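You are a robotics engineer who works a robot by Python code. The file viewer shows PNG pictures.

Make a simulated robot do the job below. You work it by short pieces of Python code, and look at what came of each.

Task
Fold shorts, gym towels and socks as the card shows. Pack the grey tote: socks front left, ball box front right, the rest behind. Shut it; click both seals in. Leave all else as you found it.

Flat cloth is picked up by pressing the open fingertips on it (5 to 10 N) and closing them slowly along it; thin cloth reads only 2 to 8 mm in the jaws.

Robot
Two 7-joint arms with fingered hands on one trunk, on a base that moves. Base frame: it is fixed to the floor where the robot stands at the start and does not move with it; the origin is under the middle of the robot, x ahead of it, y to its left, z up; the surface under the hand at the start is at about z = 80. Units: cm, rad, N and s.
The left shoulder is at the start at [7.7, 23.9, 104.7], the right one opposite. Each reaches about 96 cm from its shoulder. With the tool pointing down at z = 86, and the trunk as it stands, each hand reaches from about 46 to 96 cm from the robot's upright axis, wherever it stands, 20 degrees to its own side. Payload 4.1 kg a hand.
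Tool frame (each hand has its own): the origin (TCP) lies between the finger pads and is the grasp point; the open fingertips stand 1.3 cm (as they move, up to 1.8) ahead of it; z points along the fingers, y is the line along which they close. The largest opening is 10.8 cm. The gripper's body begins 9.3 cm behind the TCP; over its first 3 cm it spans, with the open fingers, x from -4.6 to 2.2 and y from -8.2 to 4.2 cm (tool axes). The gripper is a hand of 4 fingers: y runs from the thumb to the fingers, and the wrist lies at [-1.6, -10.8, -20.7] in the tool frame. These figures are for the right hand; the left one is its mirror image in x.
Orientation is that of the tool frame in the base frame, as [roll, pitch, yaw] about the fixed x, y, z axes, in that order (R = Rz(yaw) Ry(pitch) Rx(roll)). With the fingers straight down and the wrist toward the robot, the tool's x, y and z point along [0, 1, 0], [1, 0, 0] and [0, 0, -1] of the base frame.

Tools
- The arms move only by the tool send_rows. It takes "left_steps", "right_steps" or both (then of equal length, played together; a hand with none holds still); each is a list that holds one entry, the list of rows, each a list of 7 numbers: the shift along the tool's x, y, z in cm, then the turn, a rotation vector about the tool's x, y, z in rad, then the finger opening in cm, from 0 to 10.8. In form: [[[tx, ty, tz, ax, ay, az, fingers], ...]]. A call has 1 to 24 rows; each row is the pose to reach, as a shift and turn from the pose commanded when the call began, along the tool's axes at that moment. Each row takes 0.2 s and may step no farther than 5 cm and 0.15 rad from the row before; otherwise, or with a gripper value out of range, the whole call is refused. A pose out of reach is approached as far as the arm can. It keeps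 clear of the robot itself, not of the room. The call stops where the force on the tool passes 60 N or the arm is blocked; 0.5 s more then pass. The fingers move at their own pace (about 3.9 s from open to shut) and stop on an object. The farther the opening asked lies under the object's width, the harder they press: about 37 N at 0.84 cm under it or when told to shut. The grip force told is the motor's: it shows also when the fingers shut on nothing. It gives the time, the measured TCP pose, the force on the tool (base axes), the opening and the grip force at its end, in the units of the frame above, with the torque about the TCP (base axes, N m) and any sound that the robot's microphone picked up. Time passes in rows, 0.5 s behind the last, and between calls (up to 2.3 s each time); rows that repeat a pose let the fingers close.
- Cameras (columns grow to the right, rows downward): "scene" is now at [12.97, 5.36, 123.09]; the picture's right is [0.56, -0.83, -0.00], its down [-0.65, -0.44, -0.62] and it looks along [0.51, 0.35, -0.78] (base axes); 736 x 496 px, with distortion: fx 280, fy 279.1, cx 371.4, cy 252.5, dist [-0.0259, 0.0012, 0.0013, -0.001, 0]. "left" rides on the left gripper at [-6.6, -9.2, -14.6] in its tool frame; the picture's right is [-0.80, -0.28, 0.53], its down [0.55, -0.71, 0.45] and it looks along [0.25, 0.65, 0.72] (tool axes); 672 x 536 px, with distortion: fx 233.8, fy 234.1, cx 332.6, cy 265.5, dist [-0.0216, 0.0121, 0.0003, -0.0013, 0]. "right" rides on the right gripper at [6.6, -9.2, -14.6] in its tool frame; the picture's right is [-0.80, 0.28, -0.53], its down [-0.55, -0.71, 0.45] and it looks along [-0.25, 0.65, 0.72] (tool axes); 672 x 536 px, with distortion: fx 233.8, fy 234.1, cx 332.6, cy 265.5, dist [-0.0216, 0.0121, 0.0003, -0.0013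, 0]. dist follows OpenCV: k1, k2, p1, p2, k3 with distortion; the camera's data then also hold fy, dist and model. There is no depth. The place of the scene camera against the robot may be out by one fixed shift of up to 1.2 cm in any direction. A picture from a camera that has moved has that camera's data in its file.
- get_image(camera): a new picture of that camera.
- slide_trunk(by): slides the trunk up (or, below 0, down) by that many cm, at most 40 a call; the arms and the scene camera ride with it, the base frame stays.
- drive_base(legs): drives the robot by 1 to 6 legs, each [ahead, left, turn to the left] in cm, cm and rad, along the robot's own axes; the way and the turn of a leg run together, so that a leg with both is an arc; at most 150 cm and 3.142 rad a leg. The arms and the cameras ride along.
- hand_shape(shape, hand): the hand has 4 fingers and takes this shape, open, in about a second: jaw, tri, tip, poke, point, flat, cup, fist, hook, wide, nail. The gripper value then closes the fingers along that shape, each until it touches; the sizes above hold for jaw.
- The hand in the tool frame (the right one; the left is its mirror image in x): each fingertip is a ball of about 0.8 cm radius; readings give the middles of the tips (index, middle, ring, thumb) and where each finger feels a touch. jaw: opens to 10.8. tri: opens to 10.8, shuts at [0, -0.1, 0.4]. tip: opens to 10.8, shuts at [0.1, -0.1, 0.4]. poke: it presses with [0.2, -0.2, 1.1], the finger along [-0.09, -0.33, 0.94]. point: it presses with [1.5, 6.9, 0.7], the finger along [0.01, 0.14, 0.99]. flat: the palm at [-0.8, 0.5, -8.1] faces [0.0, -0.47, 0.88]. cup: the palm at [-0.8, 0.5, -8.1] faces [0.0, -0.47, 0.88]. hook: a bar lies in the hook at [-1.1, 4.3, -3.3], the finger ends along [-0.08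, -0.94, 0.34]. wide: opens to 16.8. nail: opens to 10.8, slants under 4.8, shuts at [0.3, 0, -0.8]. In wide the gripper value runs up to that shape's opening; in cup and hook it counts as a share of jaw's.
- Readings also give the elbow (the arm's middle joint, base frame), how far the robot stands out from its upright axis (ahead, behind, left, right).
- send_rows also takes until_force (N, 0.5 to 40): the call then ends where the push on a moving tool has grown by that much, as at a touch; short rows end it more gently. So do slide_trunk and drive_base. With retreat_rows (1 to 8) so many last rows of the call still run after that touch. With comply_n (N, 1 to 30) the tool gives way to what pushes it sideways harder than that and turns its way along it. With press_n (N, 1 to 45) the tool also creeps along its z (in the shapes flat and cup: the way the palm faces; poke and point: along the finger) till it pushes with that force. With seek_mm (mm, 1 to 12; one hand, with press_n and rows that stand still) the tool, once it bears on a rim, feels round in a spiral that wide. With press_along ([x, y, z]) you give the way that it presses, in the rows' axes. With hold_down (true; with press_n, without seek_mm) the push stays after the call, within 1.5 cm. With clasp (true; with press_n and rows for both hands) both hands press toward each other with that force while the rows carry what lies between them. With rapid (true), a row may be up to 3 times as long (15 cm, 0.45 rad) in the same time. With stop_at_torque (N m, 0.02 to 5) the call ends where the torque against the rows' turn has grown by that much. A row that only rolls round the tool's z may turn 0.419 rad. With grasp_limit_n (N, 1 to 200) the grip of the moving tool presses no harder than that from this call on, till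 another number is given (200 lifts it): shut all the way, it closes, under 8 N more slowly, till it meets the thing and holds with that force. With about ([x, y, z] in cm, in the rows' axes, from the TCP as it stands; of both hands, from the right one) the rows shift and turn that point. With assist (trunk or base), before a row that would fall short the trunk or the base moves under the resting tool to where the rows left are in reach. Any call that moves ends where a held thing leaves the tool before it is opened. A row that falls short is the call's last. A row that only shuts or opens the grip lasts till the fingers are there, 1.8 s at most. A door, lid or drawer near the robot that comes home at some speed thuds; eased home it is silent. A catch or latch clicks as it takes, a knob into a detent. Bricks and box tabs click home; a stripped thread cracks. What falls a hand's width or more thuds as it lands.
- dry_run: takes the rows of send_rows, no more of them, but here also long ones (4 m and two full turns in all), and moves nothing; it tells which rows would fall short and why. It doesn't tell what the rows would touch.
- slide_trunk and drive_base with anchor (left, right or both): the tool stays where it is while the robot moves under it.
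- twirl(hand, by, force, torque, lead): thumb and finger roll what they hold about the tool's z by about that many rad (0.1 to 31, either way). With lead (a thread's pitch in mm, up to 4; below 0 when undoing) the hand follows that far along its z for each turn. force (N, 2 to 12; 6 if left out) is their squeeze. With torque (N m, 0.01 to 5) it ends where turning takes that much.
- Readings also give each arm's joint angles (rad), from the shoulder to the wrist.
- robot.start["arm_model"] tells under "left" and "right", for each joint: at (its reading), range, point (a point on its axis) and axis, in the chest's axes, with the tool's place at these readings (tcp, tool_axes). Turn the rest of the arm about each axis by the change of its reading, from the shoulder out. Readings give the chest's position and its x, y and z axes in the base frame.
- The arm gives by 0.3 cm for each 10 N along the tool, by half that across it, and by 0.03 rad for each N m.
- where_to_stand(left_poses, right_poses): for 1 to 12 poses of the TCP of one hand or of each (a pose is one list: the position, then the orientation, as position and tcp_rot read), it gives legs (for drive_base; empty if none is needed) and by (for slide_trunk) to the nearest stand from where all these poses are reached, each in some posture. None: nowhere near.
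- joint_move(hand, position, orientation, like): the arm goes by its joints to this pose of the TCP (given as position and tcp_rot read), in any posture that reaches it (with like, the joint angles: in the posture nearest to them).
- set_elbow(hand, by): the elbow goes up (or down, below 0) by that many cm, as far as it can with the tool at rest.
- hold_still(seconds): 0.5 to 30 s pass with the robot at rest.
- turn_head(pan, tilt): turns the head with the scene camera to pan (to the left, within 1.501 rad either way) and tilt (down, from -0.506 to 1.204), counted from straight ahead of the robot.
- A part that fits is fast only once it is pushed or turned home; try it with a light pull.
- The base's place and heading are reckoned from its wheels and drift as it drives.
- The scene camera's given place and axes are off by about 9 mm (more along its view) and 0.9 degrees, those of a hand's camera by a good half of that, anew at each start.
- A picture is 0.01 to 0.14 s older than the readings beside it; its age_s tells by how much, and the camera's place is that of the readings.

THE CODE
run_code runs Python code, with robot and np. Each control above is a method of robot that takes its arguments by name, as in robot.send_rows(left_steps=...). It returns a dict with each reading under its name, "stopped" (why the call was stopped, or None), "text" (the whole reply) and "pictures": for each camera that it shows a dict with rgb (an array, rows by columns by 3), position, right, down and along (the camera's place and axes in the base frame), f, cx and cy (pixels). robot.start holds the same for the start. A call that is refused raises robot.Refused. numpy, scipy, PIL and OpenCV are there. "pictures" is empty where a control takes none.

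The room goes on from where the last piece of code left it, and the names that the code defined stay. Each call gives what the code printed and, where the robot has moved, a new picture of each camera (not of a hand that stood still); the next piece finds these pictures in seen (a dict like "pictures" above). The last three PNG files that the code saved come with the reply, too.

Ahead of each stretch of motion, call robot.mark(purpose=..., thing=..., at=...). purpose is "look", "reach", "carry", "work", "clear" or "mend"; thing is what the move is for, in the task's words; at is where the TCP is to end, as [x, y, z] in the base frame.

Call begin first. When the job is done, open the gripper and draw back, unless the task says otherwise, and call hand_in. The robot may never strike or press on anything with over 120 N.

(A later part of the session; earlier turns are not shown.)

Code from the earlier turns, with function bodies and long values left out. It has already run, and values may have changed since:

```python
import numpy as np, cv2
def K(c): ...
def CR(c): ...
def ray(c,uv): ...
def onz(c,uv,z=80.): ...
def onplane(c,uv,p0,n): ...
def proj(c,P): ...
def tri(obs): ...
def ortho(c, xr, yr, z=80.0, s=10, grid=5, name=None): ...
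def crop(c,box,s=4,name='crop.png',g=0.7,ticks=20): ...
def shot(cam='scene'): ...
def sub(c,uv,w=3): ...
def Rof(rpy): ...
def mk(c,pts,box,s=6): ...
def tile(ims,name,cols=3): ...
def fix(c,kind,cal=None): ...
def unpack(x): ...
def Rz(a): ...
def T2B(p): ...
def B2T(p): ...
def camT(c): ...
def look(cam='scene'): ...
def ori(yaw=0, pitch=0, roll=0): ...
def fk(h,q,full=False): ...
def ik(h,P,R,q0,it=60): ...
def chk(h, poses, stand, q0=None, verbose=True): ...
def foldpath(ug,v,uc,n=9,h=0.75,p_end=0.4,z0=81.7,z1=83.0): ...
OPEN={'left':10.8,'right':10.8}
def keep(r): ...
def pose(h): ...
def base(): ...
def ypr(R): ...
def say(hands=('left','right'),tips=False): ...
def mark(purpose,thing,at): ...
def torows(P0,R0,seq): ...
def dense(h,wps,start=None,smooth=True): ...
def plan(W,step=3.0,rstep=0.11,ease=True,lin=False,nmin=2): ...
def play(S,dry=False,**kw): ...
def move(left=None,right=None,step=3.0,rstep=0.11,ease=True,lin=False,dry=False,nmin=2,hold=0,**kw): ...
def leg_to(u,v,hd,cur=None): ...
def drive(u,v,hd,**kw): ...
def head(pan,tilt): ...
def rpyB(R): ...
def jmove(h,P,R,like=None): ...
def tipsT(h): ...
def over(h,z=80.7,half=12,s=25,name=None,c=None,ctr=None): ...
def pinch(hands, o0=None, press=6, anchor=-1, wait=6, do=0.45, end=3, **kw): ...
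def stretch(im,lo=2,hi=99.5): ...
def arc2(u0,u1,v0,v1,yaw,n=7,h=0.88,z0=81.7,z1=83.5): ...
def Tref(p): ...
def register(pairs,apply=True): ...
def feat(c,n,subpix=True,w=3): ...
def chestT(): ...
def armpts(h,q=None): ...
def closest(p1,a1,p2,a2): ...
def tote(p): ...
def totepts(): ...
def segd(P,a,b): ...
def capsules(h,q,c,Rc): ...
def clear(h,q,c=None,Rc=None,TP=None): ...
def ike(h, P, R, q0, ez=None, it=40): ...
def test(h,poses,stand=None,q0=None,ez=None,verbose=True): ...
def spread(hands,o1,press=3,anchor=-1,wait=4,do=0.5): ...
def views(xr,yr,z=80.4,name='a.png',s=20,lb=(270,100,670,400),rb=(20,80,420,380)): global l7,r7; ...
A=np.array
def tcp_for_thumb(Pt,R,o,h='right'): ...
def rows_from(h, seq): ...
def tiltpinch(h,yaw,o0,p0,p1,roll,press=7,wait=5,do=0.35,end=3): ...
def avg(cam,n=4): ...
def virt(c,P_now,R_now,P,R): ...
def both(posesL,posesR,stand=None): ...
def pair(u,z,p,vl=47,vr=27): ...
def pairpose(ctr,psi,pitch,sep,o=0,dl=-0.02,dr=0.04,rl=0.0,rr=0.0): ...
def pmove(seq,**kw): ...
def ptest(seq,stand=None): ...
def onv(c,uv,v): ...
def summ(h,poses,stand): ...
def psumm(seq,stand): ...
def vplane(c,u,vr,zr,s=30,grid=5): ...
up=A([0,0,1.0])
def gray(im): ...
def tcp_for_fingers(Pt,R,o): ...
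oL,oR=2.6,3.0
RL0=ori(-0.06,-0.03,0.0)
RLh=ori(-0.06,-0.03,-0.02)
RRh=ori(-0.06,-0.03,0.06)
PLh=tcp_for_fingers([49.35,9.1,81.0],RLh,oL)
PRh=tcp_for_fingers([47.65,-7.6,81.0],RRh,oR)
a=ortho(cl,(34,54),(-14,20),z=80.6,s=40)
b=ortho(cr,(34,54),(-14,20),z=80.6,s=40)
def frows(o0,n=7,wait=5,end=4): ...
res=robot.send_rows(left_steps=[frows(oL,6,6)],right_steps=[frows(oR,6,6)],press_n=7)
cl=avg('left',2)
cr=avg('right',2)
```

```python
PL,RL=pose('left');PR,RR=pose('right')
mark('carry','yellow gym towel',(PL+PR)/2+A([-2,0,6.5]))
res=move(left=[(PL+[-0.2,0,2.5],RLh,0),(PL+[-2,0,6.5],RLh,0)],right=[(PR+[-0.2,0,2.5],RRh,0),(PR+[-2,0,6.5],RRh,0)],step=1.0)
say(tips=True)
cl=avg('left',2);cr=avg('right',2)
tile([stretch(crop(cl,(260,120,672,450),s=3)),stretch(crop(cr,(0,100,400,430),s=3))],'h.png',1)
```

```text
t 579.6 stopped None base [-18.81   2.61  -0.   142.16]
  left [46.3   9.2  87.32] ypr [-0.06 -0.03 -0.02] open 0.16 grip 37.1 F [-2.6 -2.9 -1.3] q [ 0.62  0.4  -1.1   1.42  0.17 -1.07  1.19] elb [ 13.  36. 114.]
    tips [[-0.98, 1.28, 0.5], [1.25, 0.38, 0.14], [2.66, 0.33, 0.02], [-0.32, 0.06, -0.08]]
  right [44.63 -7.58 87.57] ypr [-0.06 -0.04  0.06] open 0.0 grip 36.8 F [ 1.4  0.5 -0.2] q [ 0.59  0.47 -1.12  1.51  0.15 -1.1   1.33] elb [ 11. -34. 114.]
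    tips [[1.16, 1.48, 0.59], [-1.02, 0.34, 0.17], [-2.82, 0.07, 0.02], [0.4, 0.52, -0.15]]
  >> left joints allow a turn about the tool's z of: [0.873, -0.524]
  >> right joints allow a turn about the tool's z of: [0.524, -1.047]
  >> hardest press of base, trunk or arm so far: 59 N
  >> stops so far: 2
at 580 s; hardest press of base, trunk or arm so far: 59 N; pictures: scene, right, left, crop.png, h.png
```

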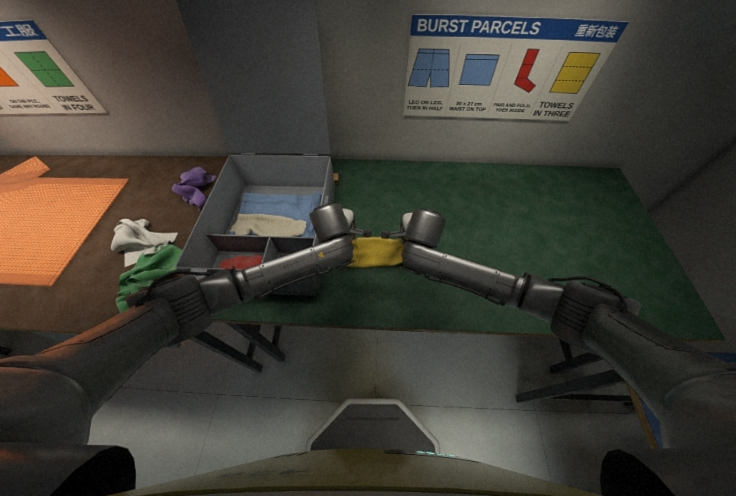

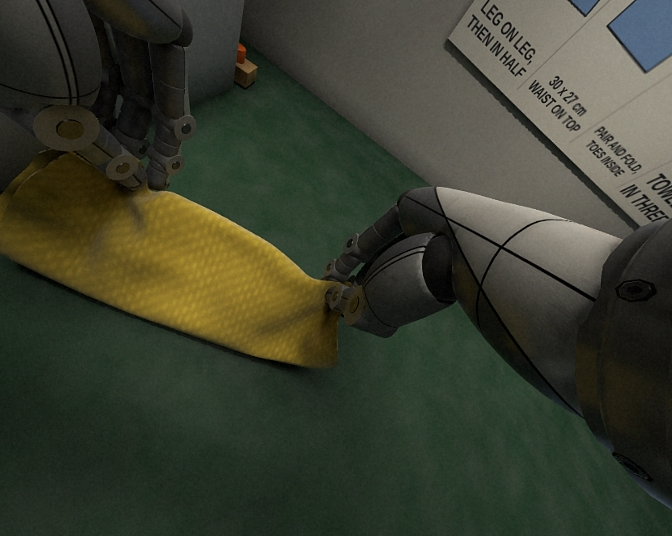

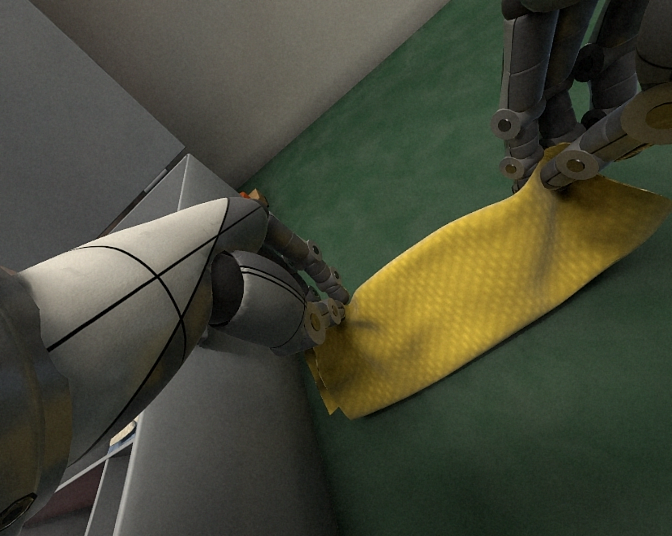

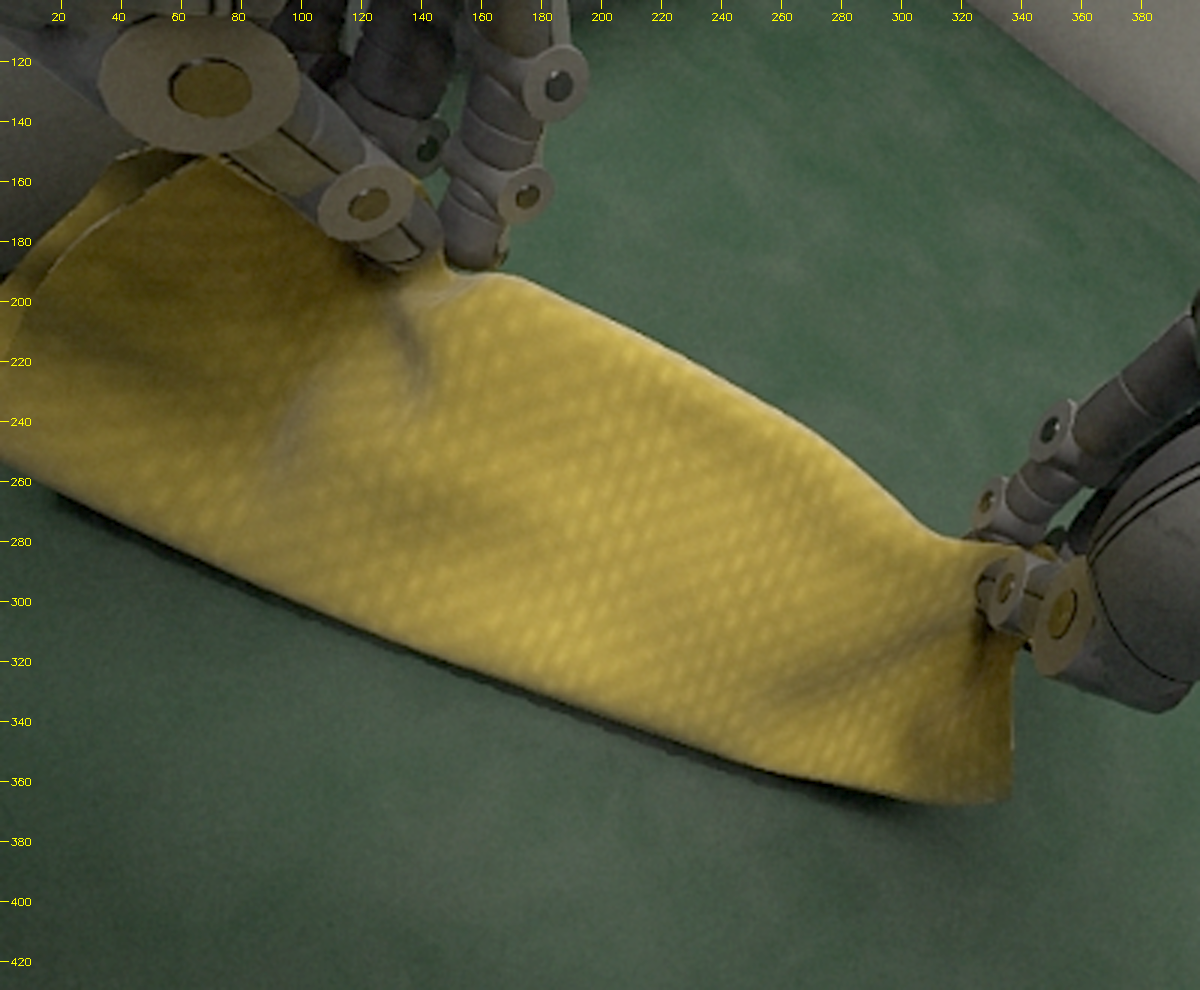

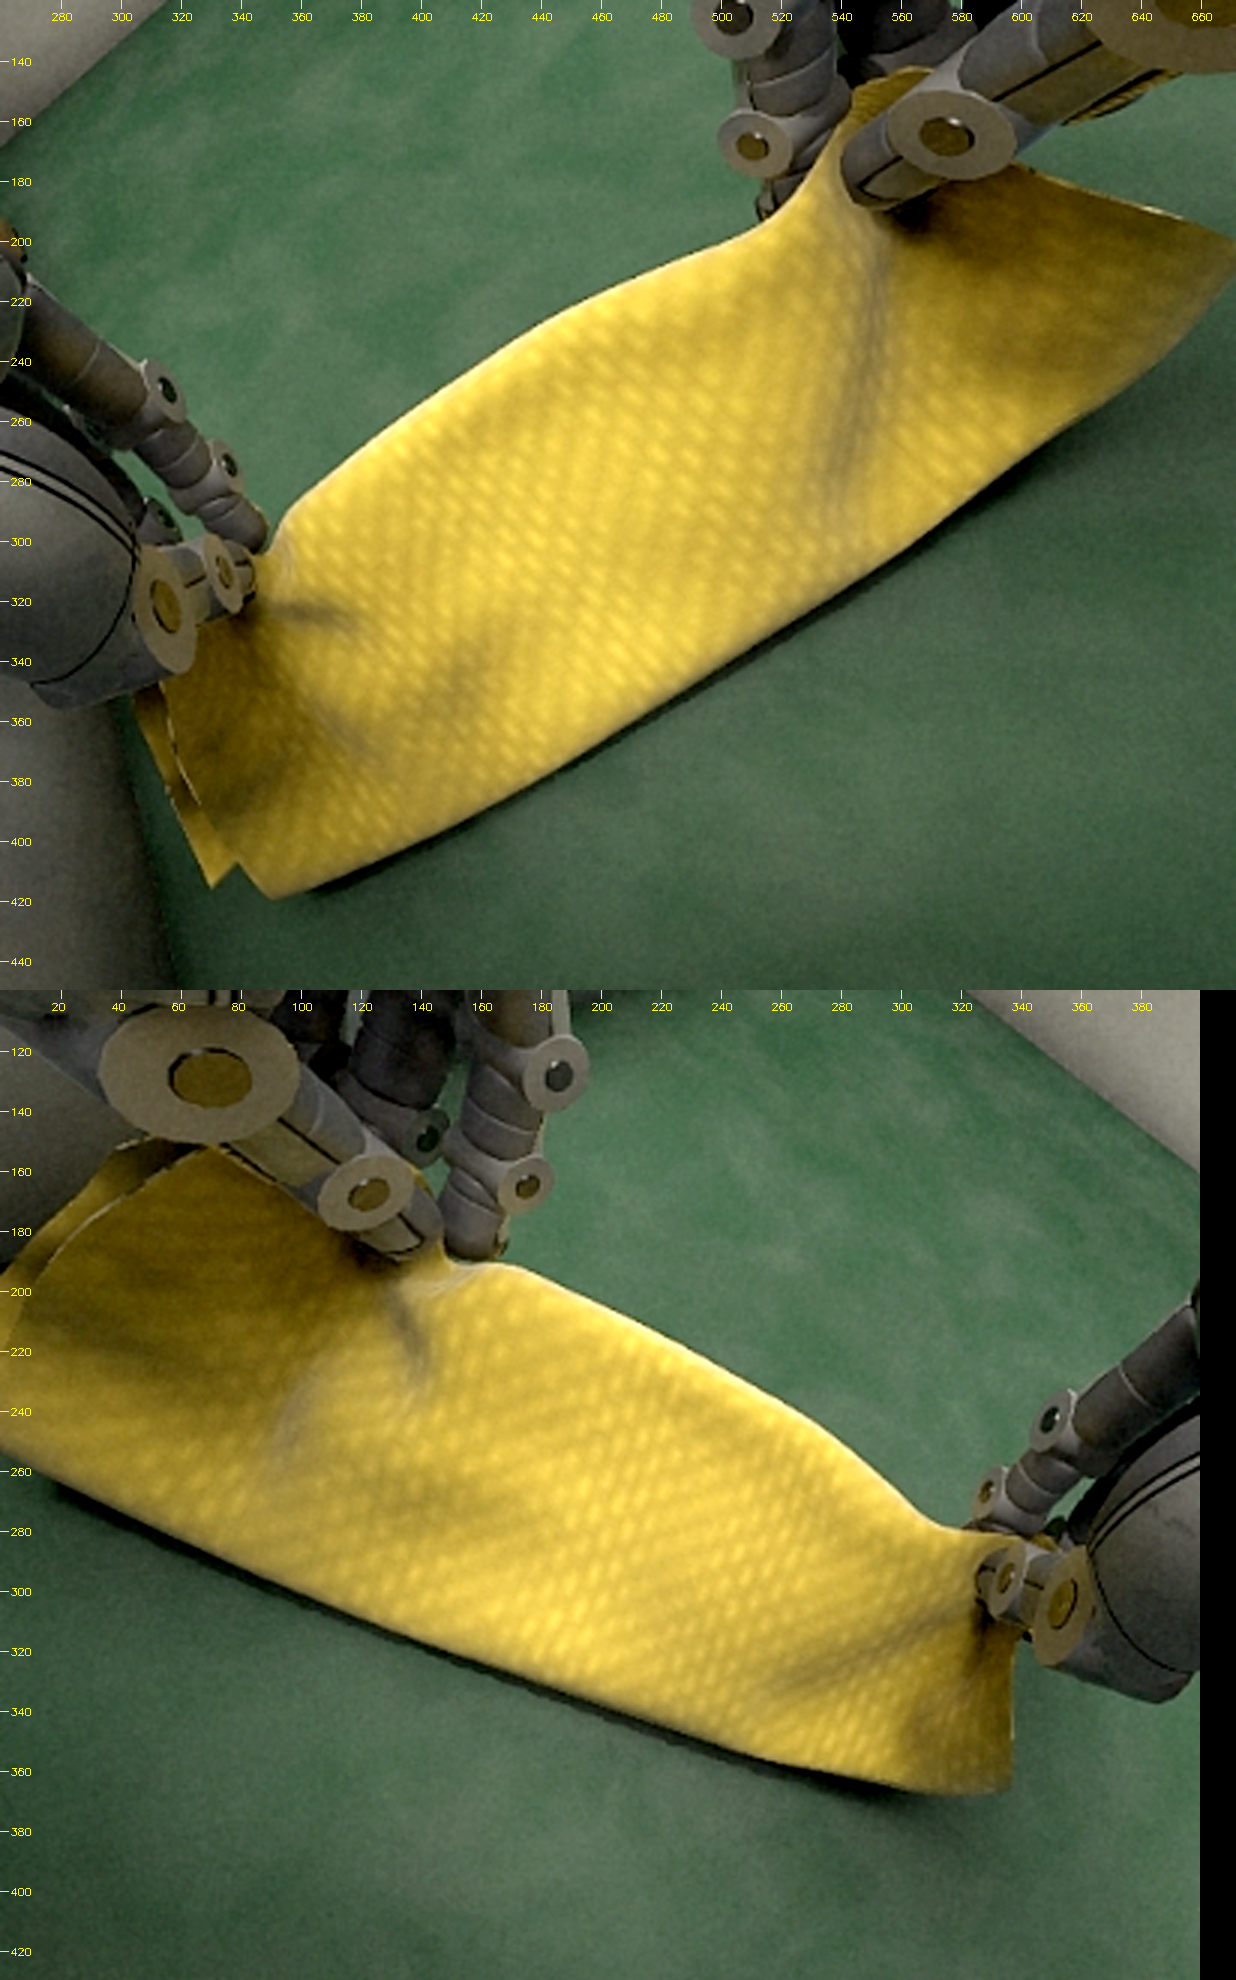

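```python
PL,RL=pose('left');PR,RR=pose('right')
d=PL-PR;sepy=np.hypot(d[0],d[1]);psi=np.arctan2(-d[0],d[1]);print(sepy,psi)
dly=-0.06-psi;dry_=-0.06-psi
dly=0.02;dry_=0.04
for stand in [(-5,35,0,142),(-2,35,0,142)]:
    psumm([pairpose([61,34.5,106],-0.035,0.0,sepy,0,dly,dry_),pairpose([62,34.5,91],-0.035,0.0,sepy,0,dly,dry_),pairpose([68.5,34.5,85],-0.035,0.0,sepy,0,dly,dry_)],stand)
seq=[pairpose([44.8,1.0,93],psi,-0.03,sepy,0,dly,dry_,-0.01,0.03),pairpose([46,2.0,107],-0.035,0.0,sepy,0,dly,dry_)]
ptest(seq)
res=pmove(seq,step=2.2)
say()
```

```text
16.8579298847753 -0.09894941038778823
(-5, 35, 0, 142) L 0.0/0.54/13.9 0.0/0.81/5.3 0.0/0.65/4.0 | R 0.0/0.55/13.8 0.0/0.86/4.7 0.0/0.70/3.9
(-2, 35, 0, 142) L 0.0/0.48/13.9 0.0/0.83/5.3 0.0/0.70/4.0 | R 0.0/0.49/13.8 0.0/0.83/4.7 0.0/0.75/3.9
left [45.63  9.39 93.  ] err 0.0 margin 0.81 j5 elbow [ 14.  38. 115.] clear palm 5.3 fore 12.1
left [ 46.29  10.42 107.  ] err 0.0 margin 0.49 j5 elbow [ 17.  40. 120.] clear palm 16.8 fore 20.4
right [43.97 -7.39 93.  ] err 0.0 margin 0.75 j5 elbow [ 12. -35. 115.] clear palm 16.7 fore 25.1
right [ 45.71  -6.42 107.  ] err 0.0 margin 0.50 j5 elbow [ 17. -36. 121.] clear palm 28.4 fore 33.3
t 582.6 stopped None base [-18.81   2.61  -0.   142.12]
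  left [ 46.29  10.49 106.93] ypr [-0.02 -0.   -0.  ] open 0.16 grip 37.0 F [-1.  -0.7 -1.5] q [ 0.77  0.55 -0.97  1.88  0.35 -1.51  1.19] elb [ 17.  40. 120.]
  right [ 45.71  -6.38 107.01] ypr [ 0.01 -0.    0.  ] open 0.0 grip 36.9 F [0.6 1.2 0.1] q [ 0.79  0.57 -1.    1.9   0.37 -1.51  1.23] elb [ 17. -36. 121.]
  >> left joints allow a turn about the tool's z of: [4.014, -0.349]
  >> right joints allow a turn about the tool's z of: [0.524, -4.014]
  >> hardest press of base, trunk or arm so far: 59 N
  >> stops so far: 2
at 583 s; hardest press of base, trunk or arm so far: 59 N; pictures: scene, right, left
```

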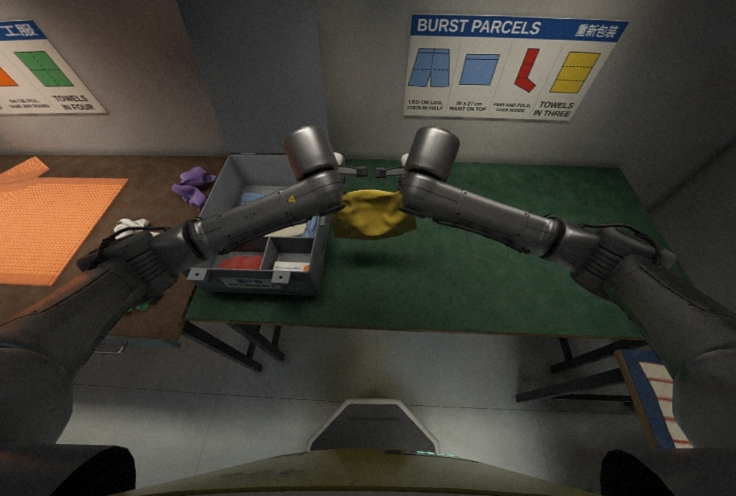

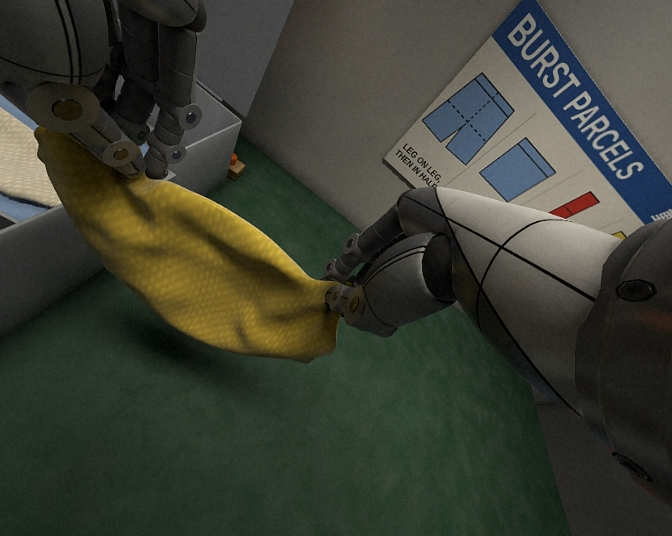

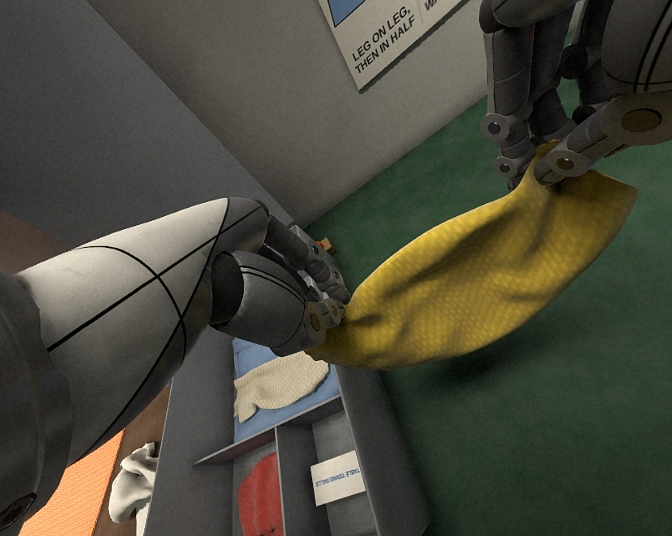

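```python
cl=avg('left',3);cr=avg('right',3);cs=avg('scene',6)
tile([stretch(crop(cl,(280,120,672,400),s=3)),stretch(crop(cr,(0,100,400,380),s=3))],'h.png',1)
tile([stretch(crop(cs,(320,170,430,255),s=12))],'o.png',1)
```

```text
at 583 s; hardest press of base, trunk or arm so far: 59 N; pictures: h.png, crop.png, o.png
```

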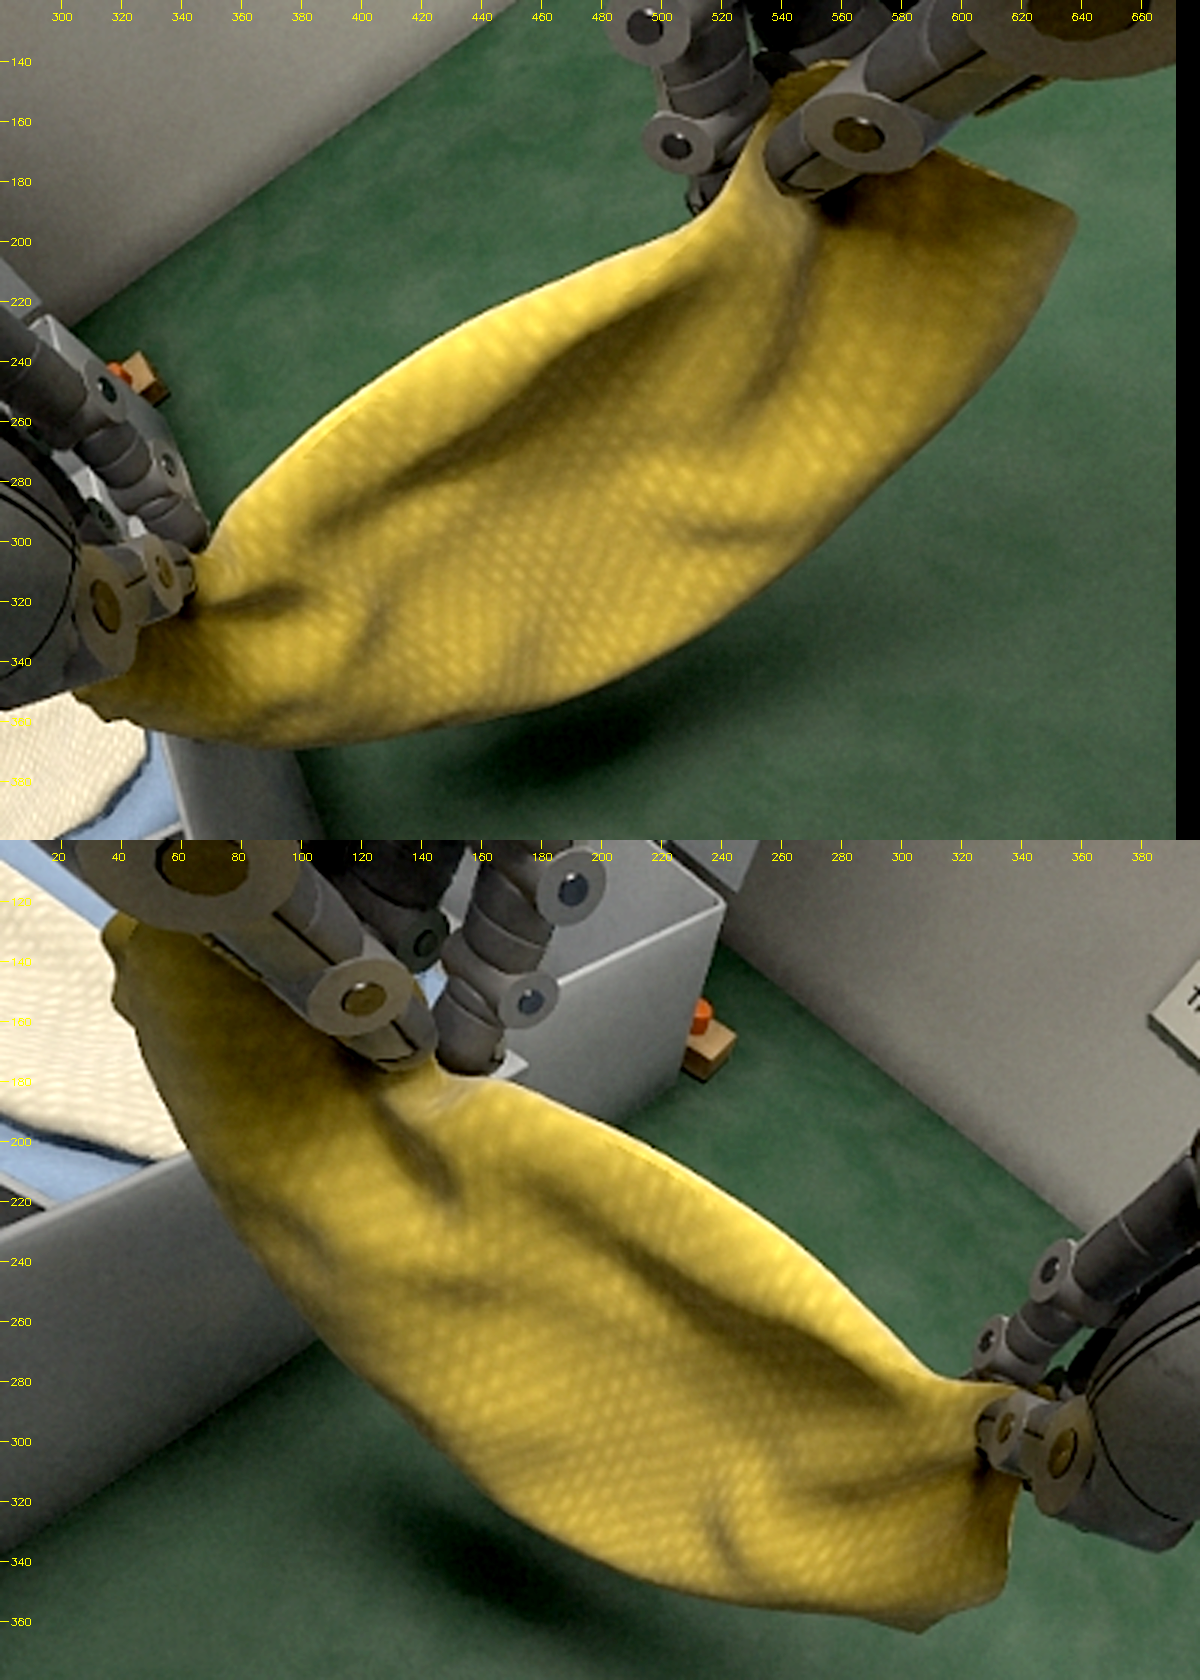

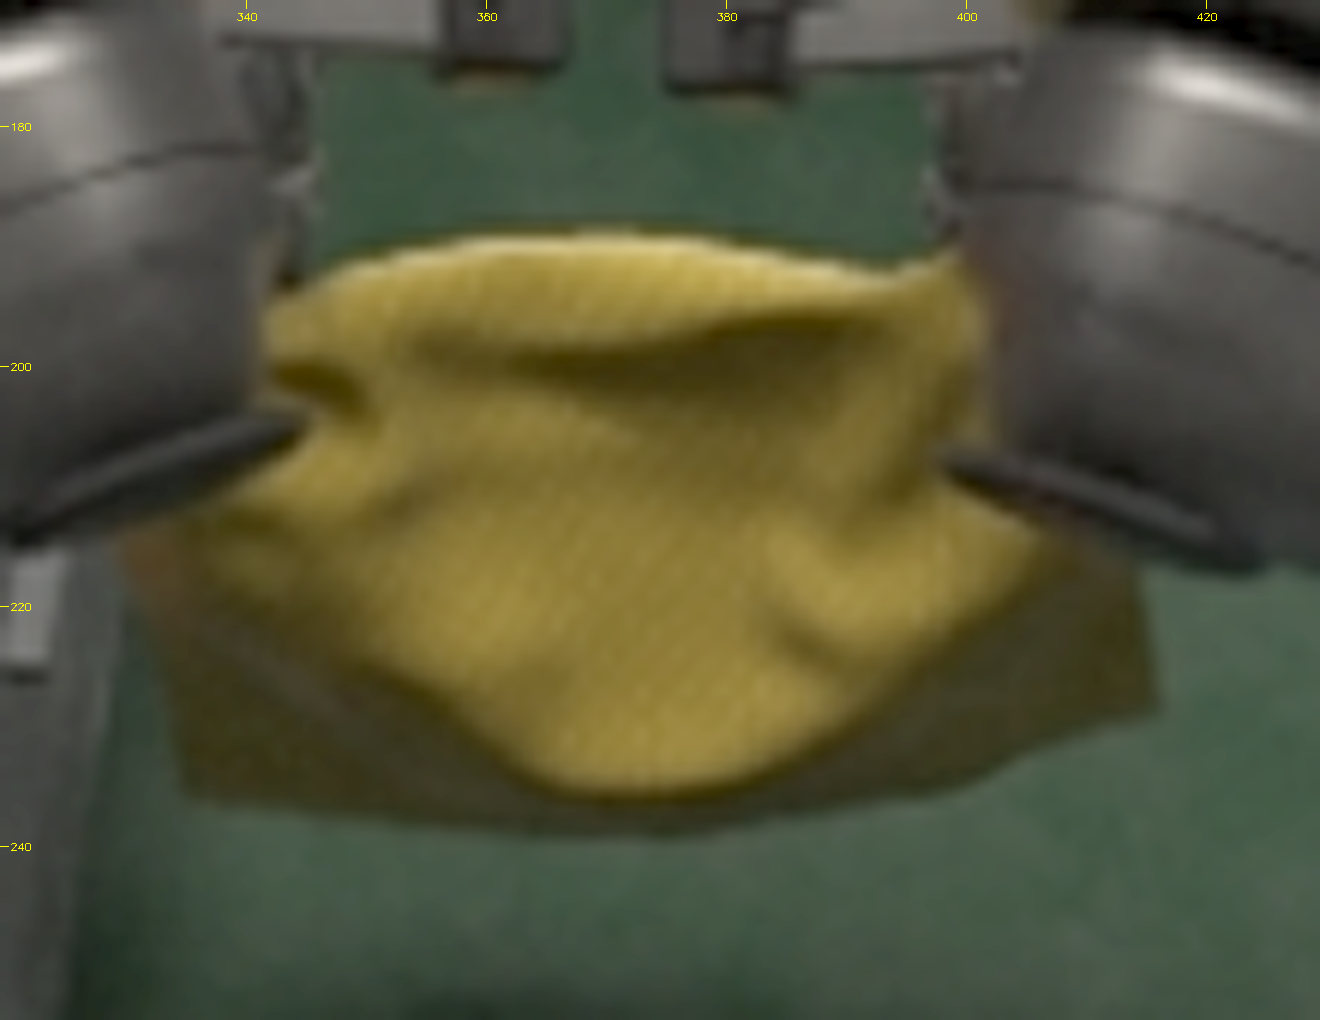

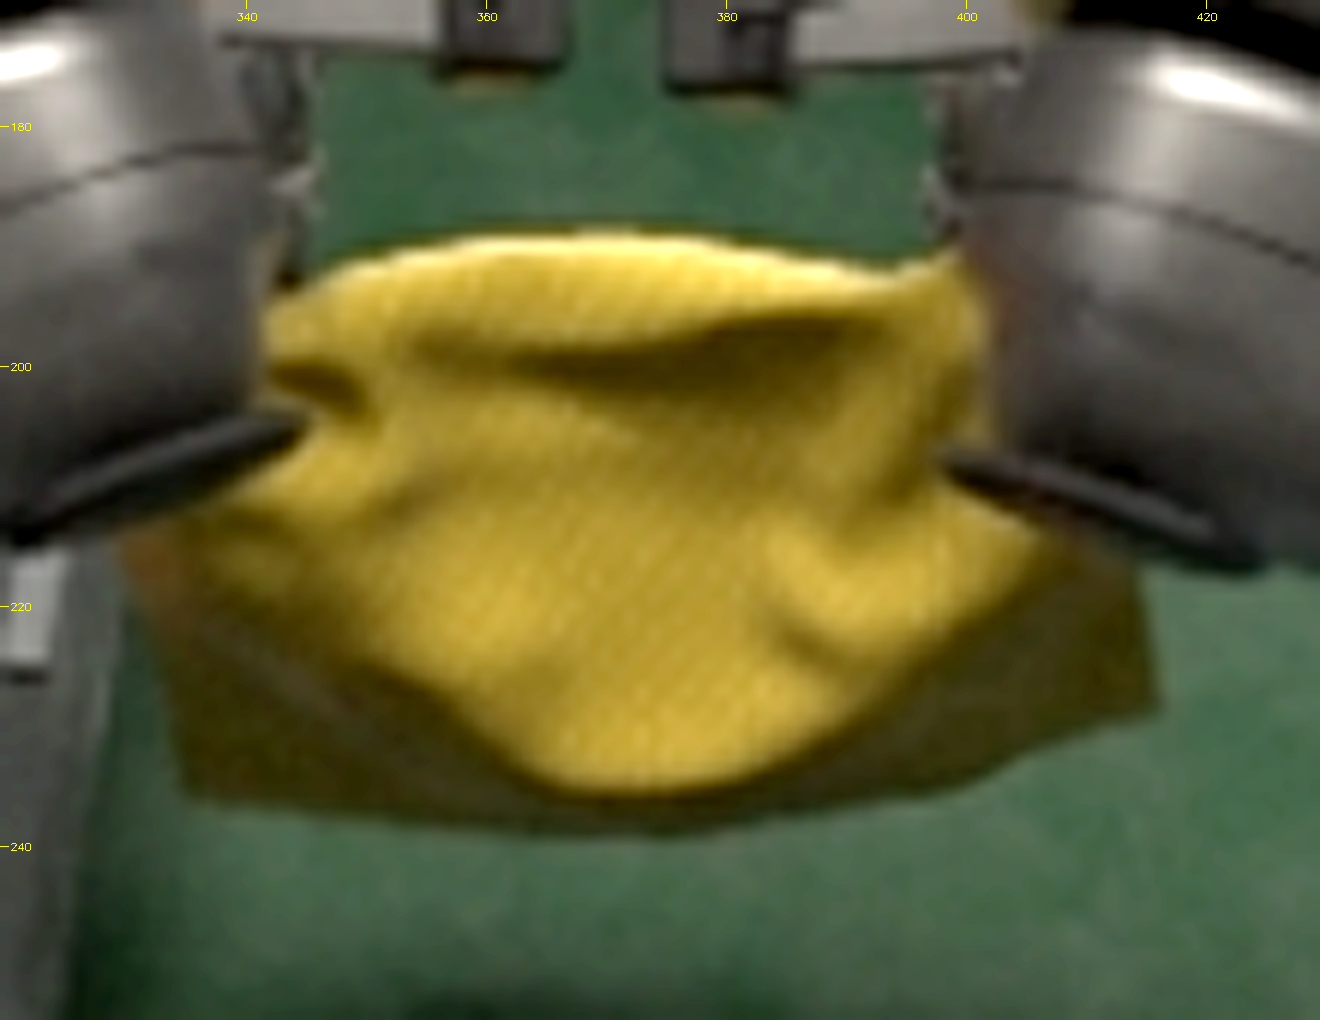

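```python
print('right corner',tri([(cl,(638,190)),(cr,(334,350))]),tri([(cs,(416,229)),(cl,(638,190))]),tri([(cs,(416,229)),(cr,(334,350))]))
print('right tip2',tri([(cs,(416,229)),(cr,(306,364))]),tri([(cs,(399,235.5)),(cr,(306,364))]))
for uv in [(335,236),(372,239),(416,229),(372,235)]:
    print(uv,[np.round(onz(cs,uv,z),1) for z in (96,98,100,102)])
```

```text
right corner (array([ 43.65,  -8.62, 104.7 ]), [0.08854487031120685, 0.08854487031121577]) (array([ 43.78, -10.9 ,  99.09]), [2.3405214839069823, 2.340521483906989]) (array([ 46.2 , -11.74,  95.09]), [1.9795353944029206, 1.9795353944029015])
right tip2 (array([ 44.87, -10.65,  94.35]), [0.15314052709476164, 0.15314052709475212]) (array([42.14, -7.13, 97.78]), [2.5459149231805025, 2.545914923180511])
(335, 236) [array([[41.2, 12.2, 96. ]]), array([[39.8, 11.8, 98. ]]), array([[ 38.3,  11.5, 100. ]]), array([[ 36.9,  11.2, 102. ]])]
(372, 239) [array([[40.2,  2. , 96. ]]), array([[38.7,  2. , 98. ]]), array([[ 37.3,   2. , 100. ]]), array([[ 35.9,   2. , 102. ]])]
(416, 229) [array([[ 43.5, -10.2,  96. ]]), array([[42. , -9.8, 98. ]]), array([[ 40.4,  -9.4, 100. ]]), array([[ 38.9,  -9. , 102. ]])]
(372, 235) [array([[41.5,  2. , 96. ]]), array([[40.,  2., 98.]]), array([[ 38.6,   2. , 100. ]]), array([[ 37.1,   2. , 102. ]])]
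at 583 s; hardest press of base, trunk or arm so far: 59 N; pictures: none, as the robot has not moved
```

```python
cs0=cs;P0=(pose('left')[0]+pose('right')[0])/2
seq=[pairpose([46,2.0,116],-0.035,0.22,sepy,0,dly,dry_)]
ptest(seq)
mark('carry','yellow gym towel',[46,2,116])
res=pmove(seq,step=1.2,rstep=0.04)
say()
cl=avg('left',3);cr=avg('right',3);cs=avg('scene',6)
tile([stretch(crop(cl,(280,120,672,430),s=3)),stretch(crop(cr,(0,100,400,410),s=3))],'h.png',1)
tile([stretch(crop(cs,(310,130,440,235),s=11))],'o.png',1)
```

```text
left [ 46.29  10.42 116.  ] err 0.0 margin 0.42 j5 elbow [ 18.  41. 122.] clear elbow 20.4 fore 22.3
right [ 45.71  -6.42 116.  ] err 0.0 margin 0.42 j5 elbow [ 18. -38. 123.] clear palm 34.6 fore 36.7
t 586.0 stopped None base [-18.81   2.61  -0.   142.12]
  left [ 46.29  10.45 116.03] ypr [-0.01  0.22 -0.01] open 0.16 grip 37.2 F [ 0.7 -2.9 -1.1] q [ 0.81  0.59 -0.95  2.06  0.21 -1.6   1.24] elb [ 18.  41. 122.]
  right [ 45.72  -6.48 115.95] ypr [0.   0.22 0.  ] open 0.0 grip 37.1 F [-0.3  1.3 -1. ] q [ 0.82  0.62 -0.98  2.07  0.22 -1.59  1.27] elb [ 18. -38. 123.]
  >> left joints allow a turn about the tool's z of: [4.363, -0.349]
  >> right joints allow a turn about the tool's z of: [0.524, -4.538]
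  >> hardest press of base, trunk or arm so far: 59 N
  >> stops so far: 2
at 586 s; hardest press of base, trunk or arm so far: 59 N; pictures: scene, right, left, h.png, crop.png, o.png
```

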